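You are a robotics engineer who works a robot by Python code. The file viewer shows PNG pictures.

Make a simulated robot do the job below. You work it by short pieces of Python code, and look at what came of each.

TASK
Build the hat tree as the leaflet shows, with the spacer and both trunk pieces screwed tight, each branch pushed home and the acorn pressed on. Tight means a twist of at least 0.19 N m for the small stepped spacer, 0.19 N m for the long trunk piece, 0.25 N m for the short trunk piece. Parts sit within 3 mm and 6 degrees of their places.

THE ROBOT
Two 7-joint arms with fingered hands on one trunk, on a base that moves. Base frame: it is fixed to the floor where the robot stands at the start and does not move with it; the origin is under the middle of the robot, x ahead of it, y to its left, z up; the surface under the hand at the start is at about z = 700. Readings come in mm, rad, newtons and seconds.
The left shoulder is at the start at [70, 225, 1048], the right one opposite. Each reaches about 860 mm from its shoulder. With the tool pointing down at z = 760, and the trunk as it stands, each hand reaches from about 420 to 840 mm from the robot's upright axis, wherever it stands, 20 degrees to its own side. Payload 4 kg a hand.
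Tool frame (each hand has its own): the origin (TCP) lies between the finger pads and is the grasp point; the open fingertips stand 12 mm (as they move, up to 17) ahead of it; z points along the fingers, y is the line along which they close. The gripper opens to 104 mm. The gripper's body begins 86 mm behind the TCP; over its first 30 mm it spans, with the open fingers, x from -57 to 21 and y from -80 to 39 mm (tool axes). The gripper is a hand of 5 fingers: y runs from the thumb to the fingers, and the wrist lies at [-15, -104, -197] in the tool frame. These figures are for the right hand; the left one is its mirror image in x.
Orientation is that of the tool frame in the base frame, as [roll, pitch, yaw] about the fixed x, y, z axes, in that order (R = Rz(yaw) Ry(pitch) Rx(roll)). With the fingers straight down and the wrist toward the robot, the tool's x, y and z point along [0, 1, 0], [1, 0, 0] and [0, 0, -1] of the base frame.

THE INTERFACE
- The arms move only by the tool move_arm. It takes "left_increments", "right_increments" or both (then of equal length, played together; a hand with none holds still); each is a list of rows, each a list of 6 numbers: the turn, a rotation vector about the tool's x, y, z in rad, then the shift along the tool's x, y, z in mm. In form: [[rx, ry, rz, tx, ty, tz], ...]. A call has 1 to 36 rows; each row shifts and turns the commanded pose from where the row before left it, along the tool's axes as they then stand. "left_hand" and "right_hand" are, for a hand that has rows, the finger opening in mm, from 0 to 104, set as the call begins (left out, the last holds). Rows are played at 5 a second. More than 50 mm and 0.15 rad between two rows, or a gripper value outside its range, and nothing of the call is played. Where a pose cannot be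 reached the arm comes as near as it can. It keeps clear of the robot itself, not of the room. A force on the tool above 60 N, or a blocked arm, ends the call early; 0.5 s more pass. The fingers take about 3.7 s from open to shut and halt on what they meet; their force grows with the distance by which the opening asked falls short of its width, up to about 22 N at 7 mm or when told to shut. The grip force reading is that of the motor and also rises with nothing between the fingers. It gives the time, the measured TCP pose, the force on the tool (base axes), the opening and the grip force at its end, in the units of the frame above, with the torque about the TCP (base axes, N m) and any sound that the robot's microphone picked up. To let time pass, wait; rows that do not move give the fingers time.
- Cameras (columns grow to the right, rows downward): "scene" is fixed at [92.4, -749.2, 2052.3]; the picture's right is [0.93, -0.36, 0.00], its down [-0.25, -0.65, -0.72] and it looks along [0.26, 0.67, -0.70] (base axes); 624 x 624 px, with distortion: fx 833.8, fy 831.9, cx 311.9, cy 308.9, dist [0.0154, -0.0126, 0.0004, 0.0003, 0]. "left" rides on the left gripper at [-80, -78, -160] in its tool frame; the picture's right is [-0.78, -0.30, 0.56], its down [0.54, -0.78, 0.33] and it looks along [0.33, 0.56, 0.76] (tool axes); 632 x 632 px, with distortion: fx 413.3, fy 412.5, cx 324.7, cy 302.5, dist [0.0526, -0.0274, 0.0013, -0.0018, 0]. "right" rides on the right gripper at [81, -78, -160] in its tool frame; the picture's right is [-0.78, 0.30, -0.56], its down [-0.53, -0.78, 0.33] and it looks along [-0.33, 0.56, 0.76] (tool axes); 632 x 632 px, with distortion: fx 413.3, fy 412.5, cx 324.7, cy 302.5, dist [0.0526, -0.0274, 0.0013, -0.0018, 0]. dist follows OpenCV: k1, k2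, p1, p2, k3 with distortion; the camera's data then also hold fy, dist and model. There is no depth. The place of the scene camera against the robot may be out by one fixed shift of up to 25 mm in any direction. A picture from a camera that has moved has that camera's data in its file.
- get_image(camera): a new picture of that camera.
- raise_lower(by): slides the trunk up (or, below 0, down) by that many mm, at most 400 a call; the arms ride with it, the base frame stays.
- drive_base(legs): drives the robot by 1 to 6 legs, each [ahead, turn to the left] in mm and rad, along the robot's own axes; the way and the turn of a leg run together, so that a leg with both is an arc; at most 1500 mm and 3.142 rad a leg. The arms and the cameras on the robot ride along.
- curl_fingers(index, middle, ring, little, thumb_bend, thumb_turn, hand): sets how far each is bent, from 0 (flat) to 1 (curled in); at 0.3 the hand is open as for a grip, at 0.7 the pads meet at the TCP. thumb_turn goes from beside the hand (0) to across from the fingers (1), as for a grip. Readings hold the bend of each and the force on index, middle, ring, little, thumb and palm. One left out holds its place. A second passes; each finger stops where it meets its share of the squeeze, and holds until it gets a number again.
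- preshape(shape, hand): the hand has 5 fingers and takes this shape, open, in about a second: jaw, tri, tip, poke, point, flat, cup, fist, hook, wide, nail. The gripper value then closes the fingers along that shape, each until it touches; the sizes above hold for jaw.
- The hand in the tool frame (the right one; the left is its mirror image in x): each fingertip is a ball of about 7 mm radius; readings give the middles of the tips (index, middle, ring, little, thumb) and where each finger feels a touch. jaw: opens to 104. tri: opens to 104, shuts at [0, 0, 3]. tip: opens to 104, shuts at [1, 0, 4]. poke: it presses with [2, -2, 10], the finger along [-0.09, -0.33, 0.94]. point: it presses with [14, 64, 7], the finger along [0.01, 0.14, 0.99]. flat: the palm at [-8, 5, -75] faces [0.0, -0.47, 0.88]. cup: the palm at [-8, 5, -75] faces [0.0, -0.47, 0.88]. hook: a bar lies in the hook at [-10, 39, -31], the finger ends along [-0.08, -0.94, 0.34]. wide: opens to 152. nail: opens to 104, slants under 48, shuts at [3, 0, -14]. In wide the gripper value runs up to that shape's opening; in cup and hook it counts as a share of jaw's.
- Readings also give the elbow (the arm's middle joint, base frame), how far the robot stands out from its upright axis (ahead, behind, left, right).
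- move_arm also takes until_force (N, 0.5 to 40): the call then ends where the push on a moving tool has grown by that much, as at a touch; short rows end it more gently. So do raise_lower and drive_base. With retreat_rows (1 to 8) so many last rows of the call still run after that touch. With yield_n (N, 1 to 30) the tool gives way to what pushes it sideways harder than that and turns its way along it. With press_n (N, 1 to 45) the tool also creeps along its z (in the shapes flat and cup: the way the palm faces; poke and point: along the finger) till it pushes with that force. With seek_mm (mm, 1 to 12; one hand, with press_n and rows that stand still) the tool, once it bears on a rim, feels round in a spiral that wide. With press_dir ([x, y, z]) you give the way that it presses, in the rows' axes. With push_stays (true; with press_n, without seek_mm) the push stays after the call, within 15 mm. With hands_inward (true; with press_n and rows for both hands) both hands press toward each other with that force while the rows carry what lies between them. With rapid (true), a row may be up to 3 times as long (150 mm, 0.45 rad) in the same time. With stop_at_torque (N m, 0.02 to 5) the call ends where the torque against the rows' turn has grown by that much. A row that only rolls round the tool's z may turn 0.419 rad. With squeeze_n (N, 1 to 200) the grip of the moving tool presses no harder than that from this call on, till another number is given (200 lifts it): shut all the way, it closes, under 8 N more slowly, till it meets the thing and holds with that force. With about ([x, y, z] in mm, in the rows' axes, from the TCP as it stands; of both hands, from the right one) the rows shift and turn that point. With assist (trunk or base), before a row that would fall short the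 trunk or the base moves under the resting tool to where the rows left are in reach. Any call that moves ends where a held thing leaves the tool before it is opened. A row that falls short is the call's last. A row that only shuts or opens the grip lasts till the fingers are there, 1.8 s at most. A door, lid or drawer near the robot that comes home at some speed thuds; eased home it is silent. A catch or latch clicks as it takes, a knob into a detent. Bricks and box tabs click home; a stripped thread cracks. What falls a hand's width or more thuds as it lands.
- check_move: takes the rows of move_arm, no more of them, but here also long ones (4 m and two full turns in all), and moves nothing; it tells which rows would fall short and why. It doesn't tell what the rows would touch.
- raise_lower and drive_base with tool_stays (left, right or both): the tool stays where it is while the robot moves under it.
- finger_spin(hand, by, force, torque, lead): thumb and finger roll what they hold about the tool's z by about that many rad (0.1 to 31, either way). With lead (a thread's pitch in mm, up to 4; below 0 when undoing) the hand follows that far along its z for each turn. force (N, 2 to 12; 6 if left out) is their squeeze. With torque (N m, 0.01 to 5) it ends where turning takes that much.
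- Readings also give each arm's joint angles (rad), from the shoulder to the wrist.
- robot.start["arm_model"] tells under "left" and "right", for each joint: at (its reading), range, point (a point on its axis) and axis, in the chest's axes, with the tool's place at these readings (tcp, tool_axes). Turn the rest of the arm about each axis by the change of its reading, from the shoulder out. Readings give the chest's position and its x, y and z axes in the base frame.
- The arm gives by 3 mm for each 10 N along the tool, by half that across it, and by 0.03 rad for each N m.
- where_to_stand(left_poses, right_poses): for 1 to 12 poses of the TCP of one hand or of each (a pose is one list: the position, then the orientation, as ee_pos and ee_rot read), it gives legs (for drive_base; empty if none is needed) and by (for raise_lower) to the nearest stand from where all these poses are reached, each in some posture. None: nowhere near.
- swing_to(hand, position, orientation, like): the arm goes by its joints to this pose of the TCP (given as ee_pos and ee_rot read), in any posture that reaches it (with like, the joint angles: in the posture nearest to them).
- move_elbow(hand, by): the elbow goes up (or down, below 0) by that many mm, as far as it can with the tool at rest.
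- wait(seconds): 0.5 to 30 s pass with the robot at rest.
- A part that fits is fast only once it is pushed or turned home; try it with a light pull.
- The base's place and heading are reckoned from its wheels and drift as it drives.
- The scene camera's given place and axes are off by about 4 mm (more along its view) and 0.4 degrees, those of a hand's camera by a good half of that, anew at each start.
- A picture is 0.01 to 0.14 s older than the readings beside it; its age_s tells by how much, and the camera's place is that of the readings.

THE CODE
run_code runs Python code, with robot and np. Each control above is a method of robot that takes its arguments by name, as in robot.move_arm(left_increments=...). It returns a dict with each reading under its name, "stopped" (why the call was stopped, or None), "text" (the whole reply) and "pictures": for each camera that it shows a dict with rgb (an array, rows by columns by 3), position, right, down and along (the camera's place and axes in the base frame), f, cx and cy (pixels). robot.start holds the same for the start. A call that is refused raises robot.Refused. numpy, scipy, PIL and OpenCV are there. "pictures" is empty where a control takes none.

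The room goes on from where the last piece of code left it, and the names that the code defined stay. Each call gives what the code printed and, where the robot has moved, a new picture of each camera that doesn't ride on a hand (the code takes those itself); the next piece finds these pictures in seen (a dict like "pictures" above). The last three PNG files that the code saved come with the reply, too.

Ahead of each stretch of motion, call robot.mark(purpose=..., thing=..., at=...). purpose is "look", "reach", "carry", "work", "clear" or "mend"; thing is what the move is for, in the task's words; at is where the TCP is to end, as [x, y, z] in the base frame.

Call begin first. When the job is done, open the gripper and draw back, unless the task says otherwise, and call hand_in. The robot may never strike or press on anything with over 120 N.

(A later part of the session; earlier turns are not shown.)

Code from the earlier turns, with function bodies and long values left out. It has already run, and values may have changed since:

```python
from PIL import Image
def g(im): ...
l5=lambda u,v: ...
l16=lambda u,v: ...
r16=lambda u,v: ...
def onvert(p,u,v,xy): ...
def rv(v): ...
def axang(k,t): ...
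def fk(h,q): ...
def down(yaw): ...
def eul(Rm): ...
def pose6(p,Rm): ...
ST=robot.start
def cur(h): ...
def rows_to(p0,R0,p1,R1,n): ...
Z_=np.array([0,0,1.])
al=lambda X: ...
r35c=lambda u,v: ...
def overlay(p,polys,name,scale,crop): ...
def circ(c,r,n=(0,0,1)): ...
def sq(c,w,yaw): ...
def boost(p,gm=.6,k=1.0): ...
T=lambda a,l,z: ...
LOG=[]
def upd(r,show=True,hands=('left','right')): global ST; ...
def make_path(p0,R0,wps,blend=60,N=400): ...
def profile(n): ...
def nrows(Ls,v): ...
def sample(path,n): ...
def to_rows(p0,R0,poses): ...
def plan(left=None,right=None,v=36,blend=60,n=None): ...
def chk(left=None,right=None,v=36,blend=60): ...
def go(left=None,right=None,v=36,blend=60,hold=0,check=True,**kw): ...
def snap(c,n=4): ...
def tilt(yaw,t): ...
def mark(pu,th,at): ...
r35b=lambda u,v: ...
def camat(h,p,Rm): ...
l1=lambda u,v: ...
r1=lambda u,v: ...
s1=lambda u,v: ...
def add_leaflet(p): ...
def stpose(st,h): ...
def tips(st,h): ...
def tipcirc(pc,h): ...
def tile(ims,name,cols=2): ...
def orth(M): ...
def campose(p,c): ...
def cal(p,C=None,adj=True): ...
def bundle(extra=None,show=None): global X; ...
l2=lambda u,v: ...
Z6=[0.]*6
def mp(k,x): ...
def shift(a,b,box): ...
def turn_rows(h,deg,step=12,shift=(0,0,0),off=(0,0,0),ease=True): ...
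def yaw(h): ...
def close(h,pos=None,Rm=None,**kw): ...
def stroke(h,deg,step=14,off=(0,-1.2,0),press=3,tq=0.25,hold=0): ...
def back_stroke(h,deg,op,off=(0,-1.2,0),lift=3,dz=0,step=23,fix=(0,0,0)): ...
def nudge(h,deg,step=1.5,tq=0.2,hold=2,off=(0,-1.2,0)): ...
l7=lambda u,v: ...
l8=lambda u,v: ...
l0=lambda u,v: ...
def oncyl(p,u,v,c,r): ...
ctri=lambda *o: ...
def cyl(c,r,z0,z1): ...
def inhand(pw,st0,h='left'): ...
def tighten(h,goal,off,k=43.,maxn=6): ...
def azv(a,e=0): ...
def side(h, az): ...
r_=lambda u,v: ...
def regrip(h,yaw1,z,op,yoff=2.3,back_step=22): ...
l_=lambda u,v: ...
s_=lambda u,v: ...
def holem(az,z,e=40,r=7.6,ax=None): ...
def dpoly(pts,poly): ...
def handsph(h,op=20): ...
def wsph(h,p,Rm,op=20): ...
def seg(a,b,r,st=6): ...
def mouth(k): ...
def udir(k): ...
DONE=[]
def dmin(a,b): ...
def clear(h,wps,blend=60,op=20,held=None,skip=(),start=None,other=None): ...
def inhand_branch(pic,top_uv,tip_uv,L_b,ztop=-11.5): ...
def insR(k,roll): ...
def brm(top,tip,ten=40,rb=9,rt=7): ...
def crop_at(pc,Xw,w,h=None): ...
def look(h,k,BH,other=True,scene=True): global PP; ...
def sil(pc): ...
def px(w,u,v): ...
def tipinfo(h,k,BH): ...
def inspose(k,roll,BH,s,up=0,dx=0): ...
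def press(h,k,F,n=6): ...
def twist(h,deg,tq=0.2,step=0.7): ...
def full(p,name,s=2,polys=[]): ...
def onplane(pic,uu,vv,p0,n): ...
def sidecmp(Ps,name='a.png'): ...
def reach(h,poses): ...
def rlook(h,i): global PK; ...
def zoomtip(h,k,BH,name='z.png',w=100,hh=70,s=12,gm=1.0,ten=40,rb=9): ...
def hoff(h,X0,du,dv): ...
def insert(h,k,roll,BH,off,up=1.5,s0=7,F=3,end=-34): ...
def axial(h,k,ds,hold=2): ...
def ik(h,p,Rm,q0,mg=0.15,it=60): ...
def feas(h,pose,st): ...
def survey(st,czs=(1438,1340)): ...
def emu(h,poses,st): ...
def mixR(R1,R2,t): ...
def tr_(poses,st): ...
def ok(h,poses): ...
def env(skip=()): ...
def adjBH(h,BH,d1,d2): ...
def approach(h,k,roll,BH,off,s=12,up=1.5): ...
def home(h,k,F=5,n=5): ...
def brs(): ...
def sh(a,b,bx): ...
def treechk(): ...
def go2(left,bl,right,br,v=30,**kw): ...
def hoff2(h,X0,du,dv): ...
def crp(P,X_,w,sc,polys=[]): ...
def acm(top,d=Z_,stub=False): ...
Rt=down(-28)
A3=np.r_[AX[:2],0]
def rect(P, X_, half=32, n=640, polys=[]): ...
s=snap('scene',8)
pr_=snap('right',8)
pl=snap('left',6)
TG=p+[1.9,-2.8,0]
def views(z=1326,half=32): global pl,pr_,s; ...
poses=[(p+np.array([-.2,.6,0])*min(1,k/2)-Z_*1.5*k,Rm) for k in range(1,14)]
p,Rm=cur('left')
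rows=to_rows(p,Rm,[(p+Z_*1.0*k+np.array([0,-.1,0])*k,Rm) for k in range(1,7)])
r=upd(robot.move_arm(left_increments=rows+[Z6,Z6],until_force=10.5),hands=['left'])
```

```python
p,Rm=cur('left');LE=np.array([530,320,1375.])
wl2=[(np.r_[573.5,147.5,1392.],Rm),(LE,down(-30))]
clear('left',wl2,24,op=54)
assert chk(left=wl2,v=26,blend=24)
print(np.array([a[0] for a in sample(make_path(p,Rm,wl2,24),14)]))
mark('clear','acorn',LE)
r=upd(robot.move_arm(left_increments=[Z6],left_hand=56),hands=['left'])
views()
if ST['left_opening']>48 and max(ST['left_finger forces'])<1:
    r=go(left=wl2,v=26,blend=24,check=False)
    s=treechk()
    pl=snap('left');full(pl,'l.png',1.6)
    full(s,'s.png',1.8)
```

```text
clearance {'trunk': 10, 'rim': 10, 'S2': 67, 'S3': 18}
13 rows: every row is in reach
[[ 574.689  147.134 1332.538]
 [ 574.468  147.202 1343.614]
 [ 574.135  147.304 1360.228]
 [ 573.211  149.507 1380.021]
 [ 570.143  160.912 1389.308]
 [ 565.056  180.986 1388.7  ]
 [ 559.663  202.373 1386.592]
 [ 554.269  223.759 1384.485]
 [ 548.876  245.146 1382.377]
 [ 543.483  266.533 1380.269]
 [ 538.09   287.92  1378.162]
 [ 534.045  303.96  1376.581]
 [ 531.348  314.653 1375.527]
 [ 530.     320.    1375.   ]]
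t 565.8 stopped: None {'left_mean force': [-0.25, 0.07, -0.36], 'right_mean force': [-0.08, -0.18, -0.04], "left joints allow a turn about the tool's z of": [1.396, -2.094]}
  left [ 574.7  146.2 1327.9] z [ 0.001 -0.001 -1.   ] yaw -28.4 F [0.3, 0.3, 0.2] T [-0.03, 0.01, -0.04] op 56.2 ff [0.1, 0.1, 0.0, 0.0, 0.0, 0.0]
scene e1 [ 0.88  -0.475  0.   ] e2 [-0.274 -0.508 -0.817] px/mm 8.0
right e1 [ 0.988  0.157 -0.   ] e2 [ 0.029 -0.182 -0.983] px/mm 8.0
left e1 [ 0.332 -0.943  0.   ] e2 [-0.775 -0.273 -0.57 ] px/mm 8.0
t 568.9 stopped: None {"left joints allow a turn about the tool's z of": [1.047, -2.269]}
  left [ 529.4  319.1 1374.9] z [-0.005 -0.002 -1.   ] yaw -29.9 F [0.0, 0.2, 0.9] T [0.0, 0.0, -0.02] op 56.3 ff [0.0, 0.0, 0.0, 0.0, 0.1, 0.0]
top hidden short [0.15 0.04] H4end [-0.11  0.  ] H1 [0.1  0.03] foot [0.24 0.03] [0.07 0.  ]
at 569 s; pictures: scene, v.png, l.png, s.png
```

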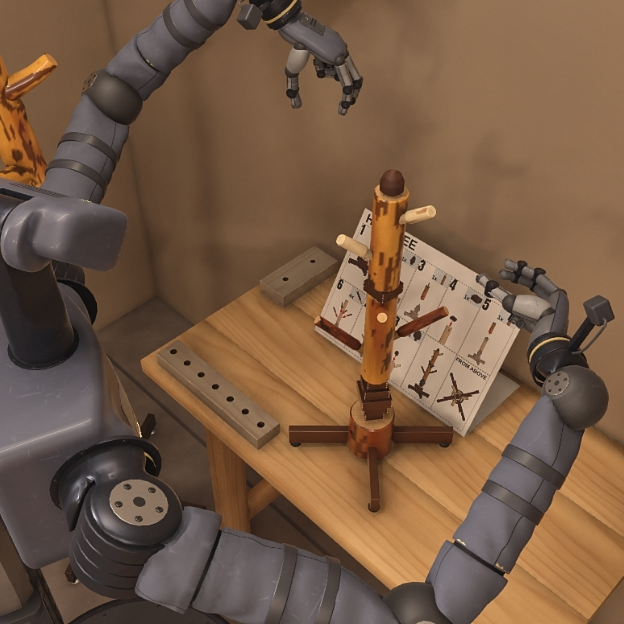

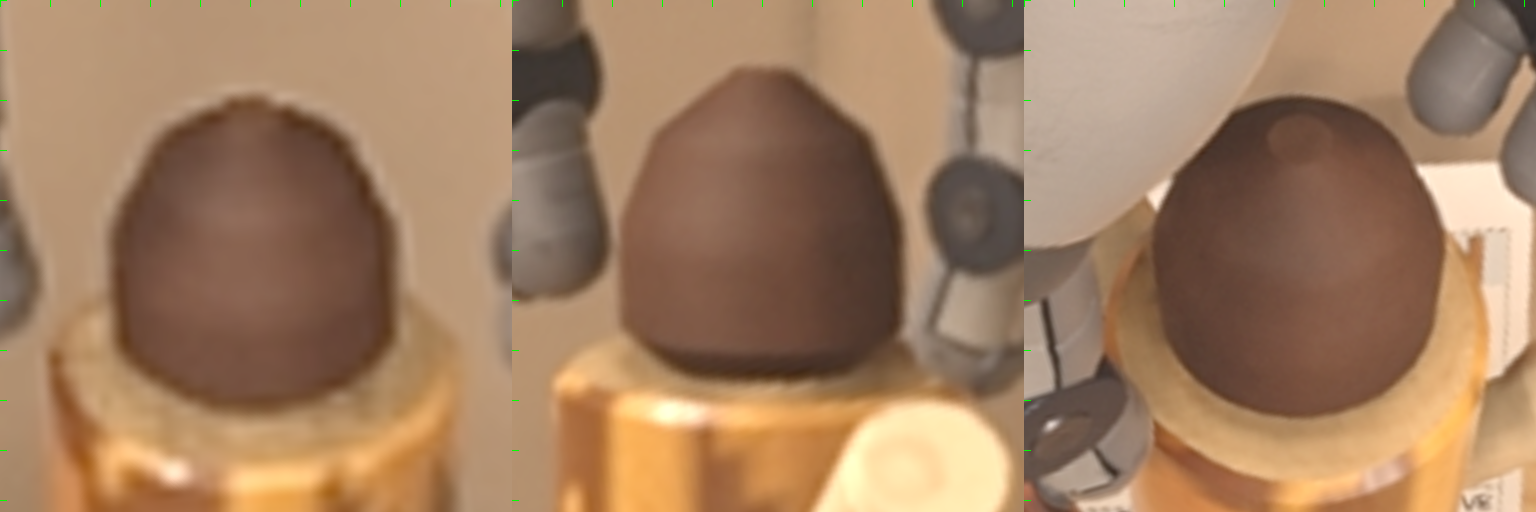

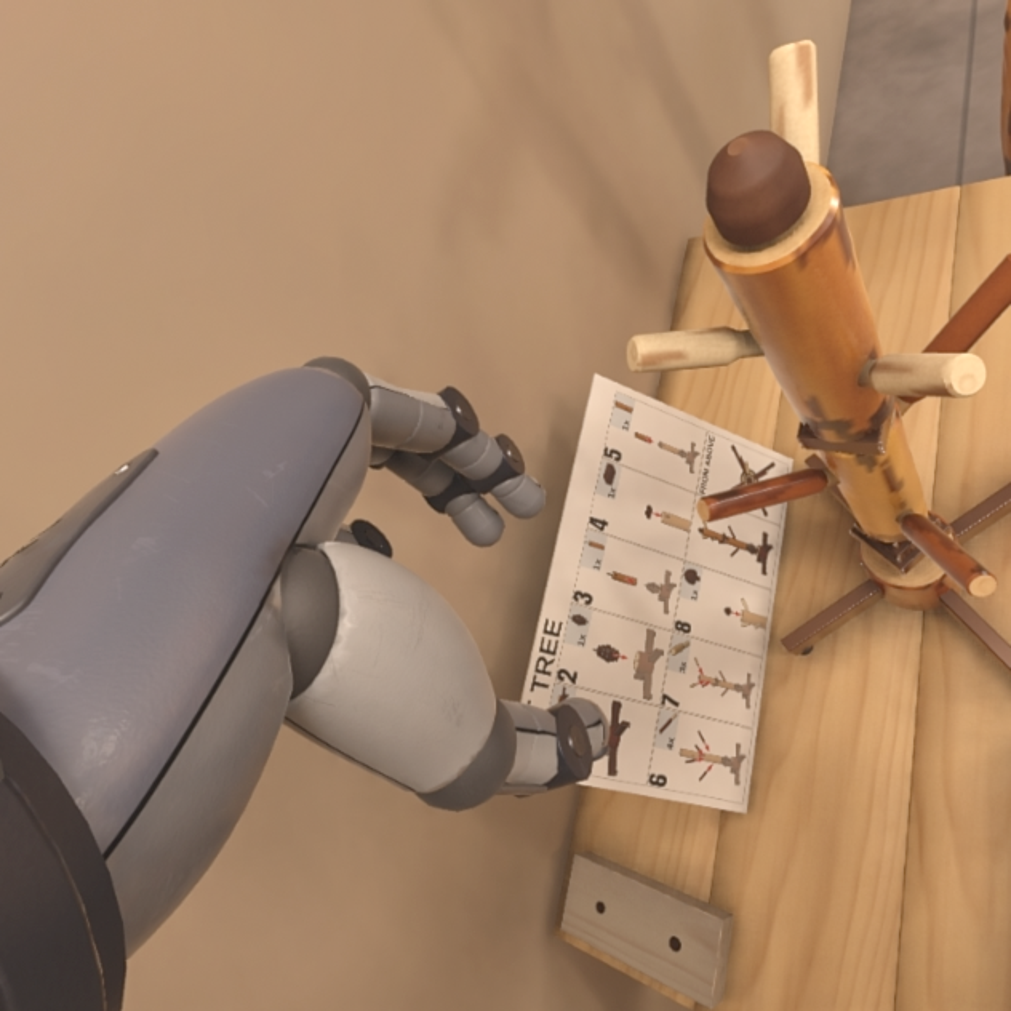

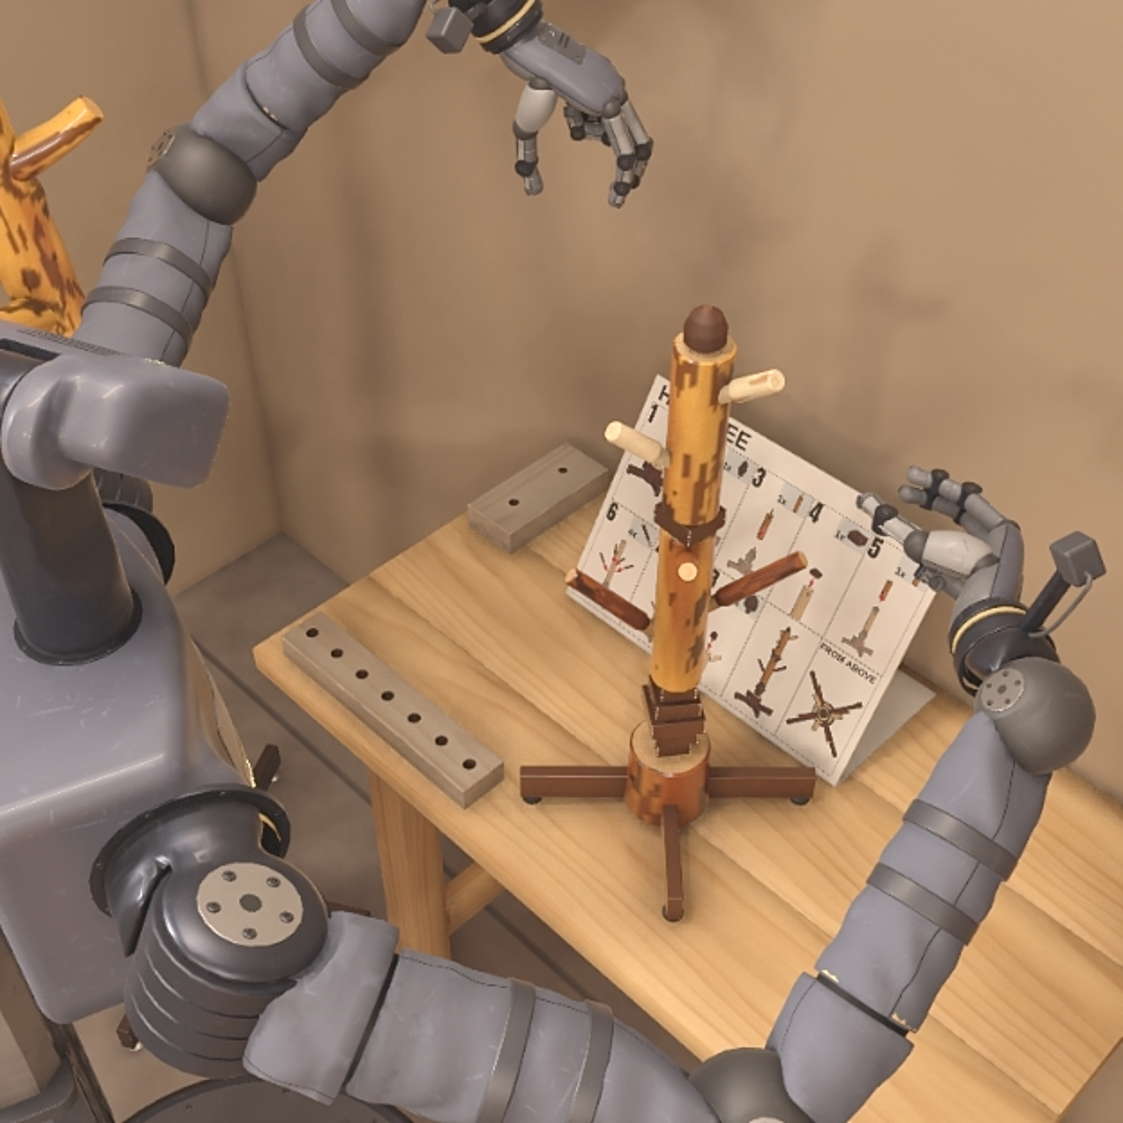

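```python
print([(l.get('time'),l.get('heard')) for l in LOG if l.get('heard')])
print(DONE)
s=snap('scene',8);pl=snap('left',8);pr_=snap('right',8)
X=A3+Z_*1180
tile([rect(s,A3+Z_*1100,260,800),rect(s,A3+Z_*1100,260,800,brs())],'s.png')
tile([rect(pl,X,170,800),rect(pl,X,170,800,brs())],'l.png')
tile([rect(pr_,X,190,800),rect(pr_,X,190,800,brs())],'r.png')
```

```text
[(562.4, 'snap')]
['H1', 'H3', 'H4', 'H2', 'S2', 'S1', 'S3']
scene e1 [ 0.88  -0.475  0.   ] e2 [-0.323 -0.599 -0.732] px/mm 1.5384615384615385
scene e1 [ 0.88  -0.475  0.   ] e2 [-0.323 -0.599 -0.732] px/mm 1.5384615384615385
left e1 [-0.678 -0.735  0.   ] e2 [-0.637  0.587 -0.5  ] px/mm 2.3529411764705883
left e1 [-0.678 -0.735  0.   ] e2 [-0.637  0.587 -0.5  ] px/mm 2.3529411764705883
right e1 [ 0.988  0.157 -0.   ] e2 [ 0.077 -0.488 -0.87 ] px/mm 2.1052631578947367
right e1 [ 0.988  0.157 -0.   ] e2 [ 0.077 -0.488 -0.87 ] px/mm 2.1052631578947367
at 569 s; pictures: s.png, l.png, r.png
```

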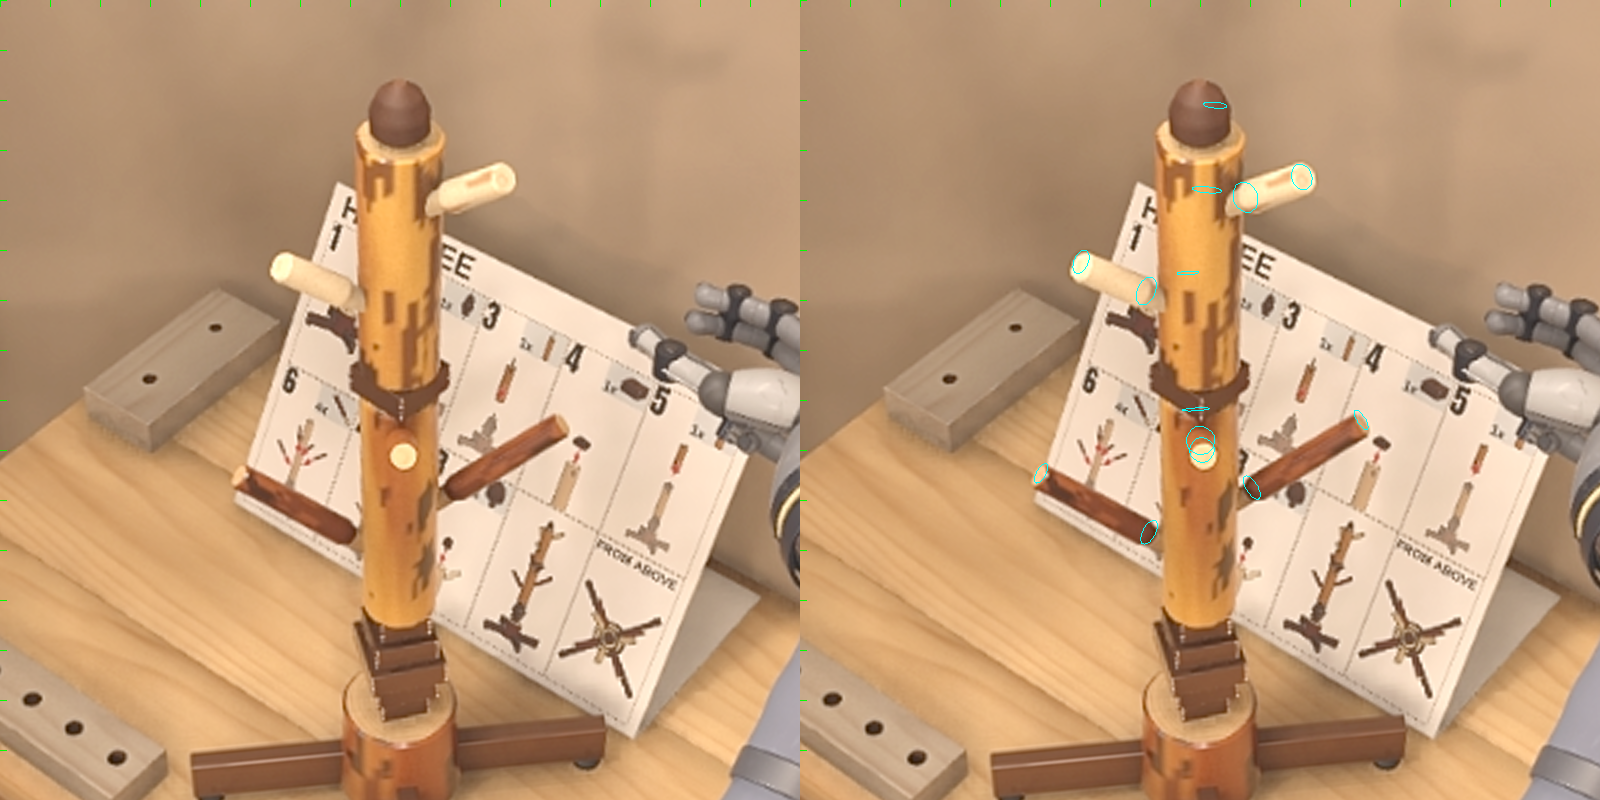

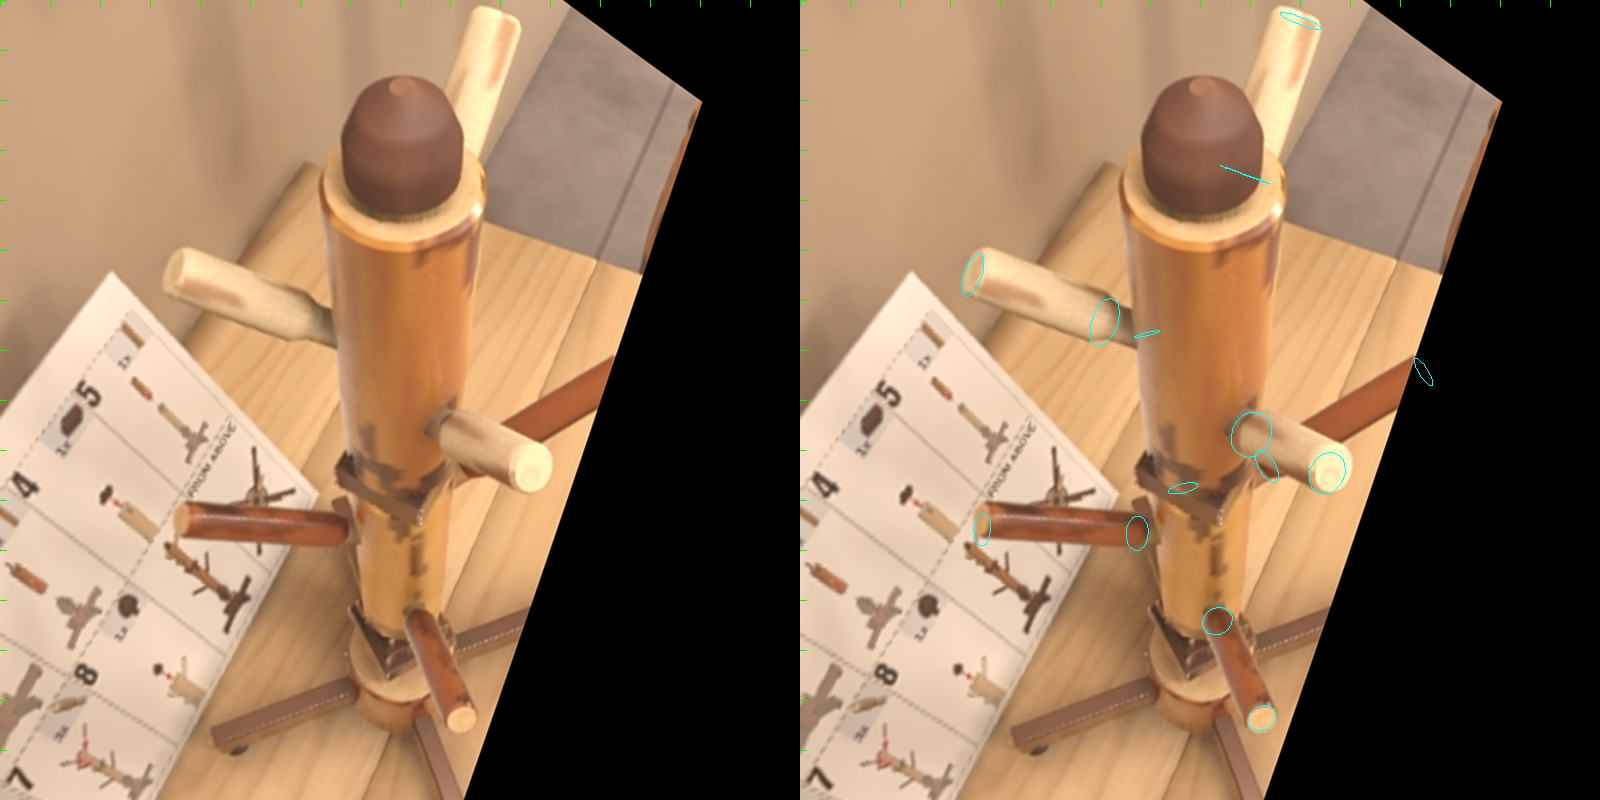

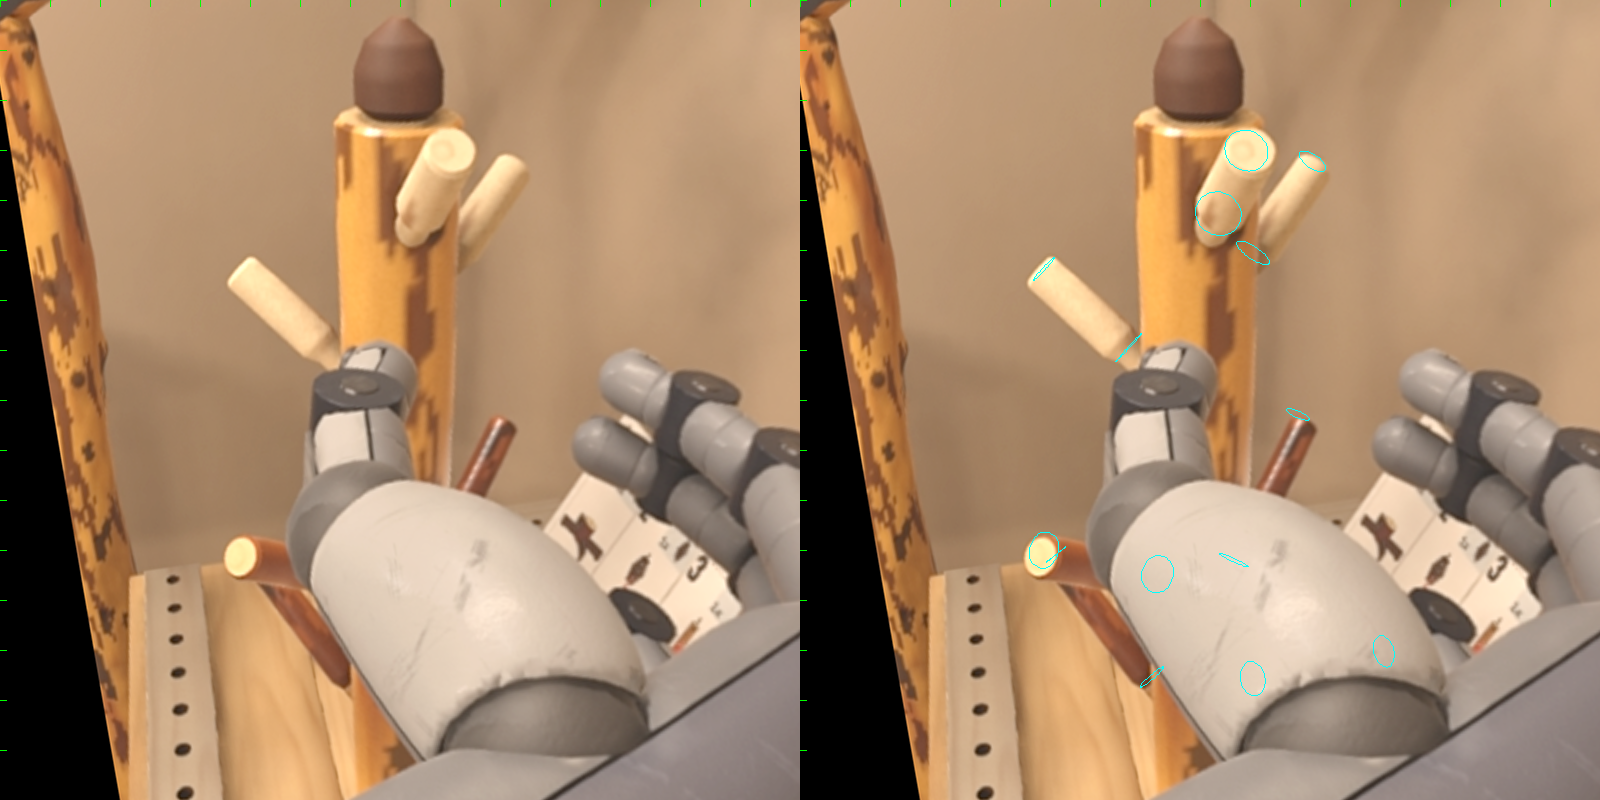

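```python
a=robot.start['pictures']['scene']['rgb'];b=s['rgb']
cr=(130,150,624,600)
ia=Image.fromarray(a).crop(cr).resize((790,720),Image.BICUBIC);ib=Image.fromarray(b).crop(cr).resize((790,720),Image.BICUBIC)
tile([ia,ib],'s.png')
Image.blend(ia,ib,.5).resize((1185,1080),Image.BICUBIC).save('b.png')
```

```text
at 569 s; pictures: s.png, b.png
```

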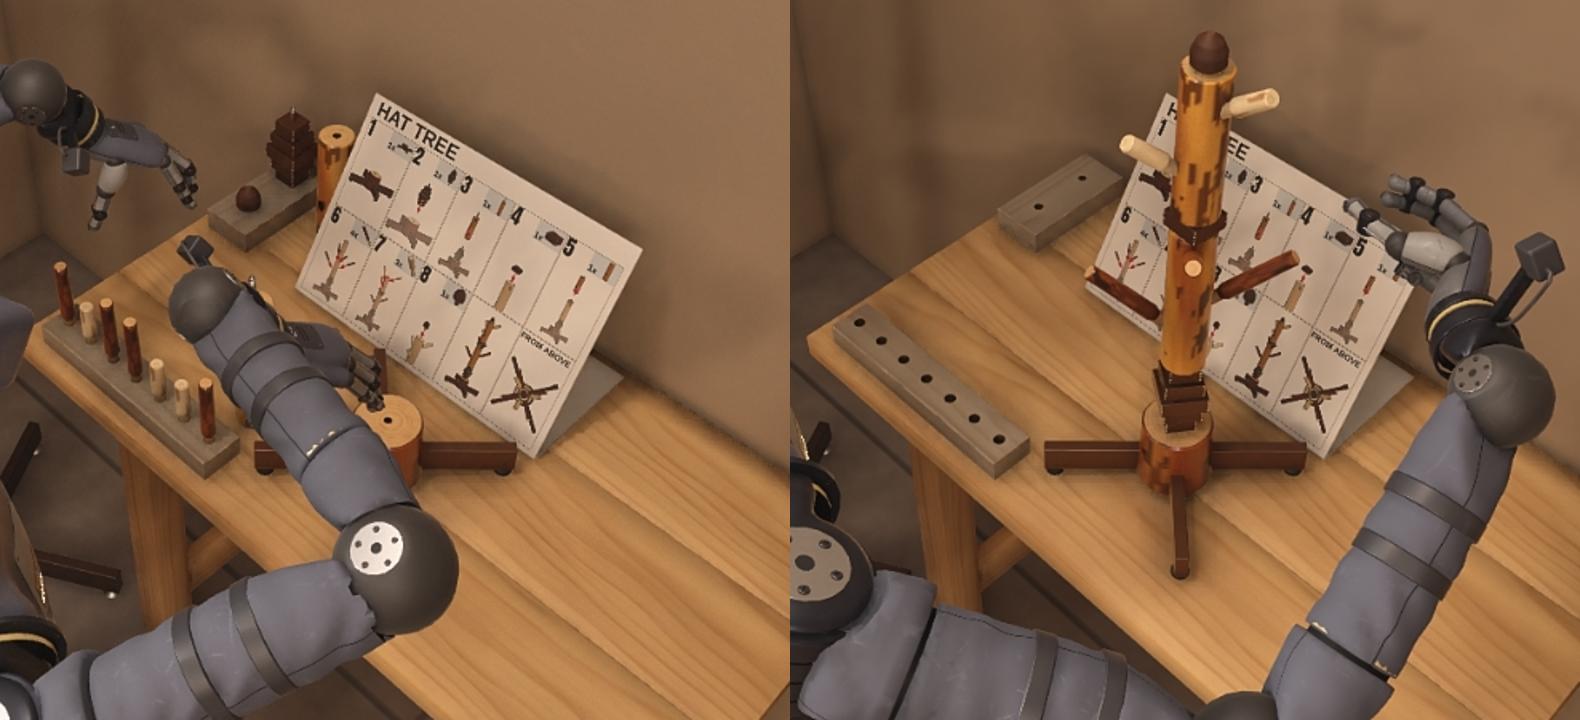

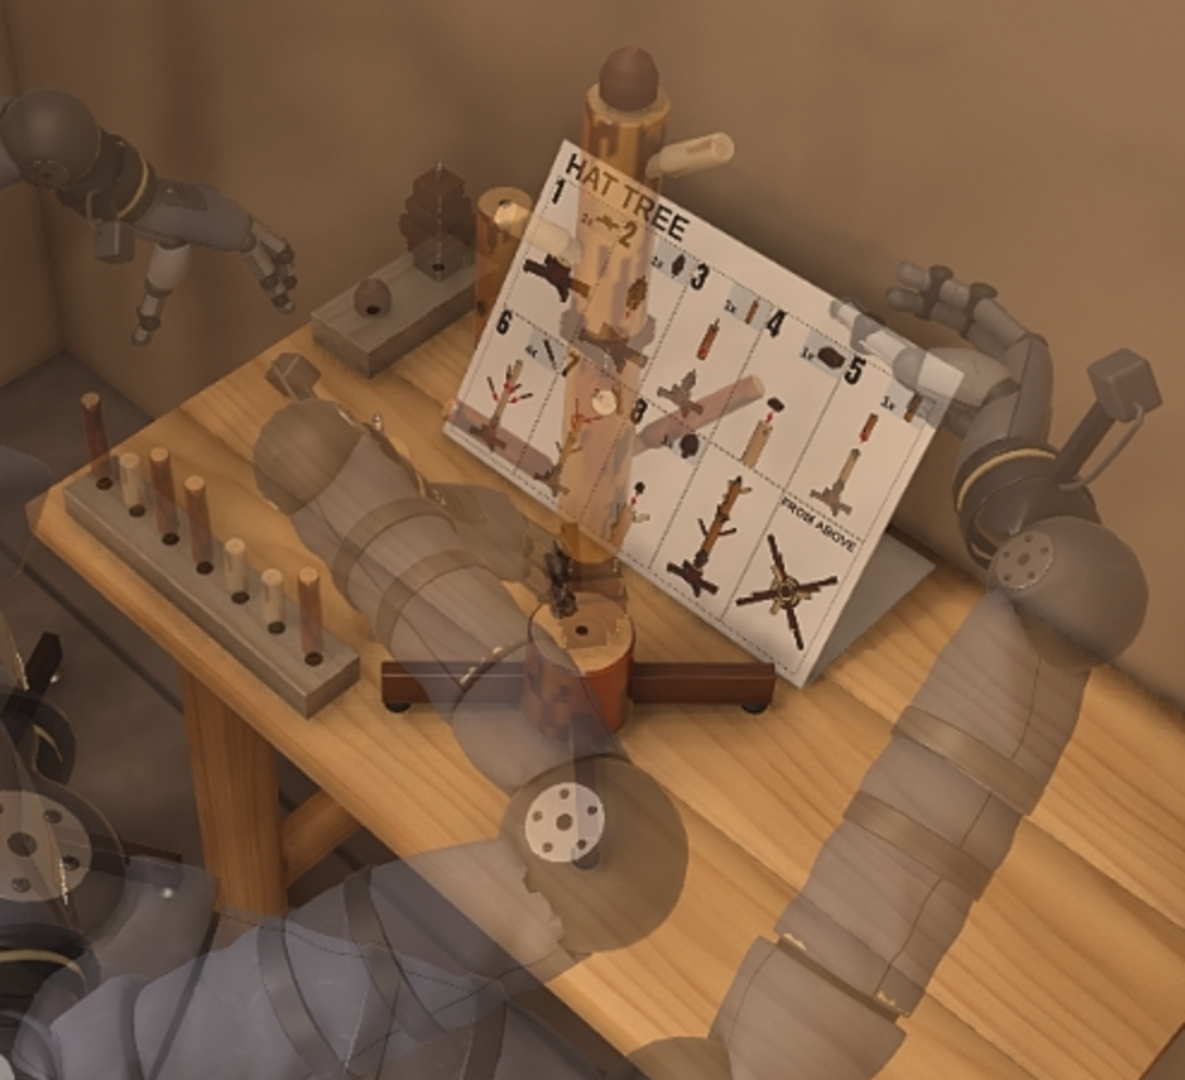

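Request:
hand_in()

```text
Handed in.
```

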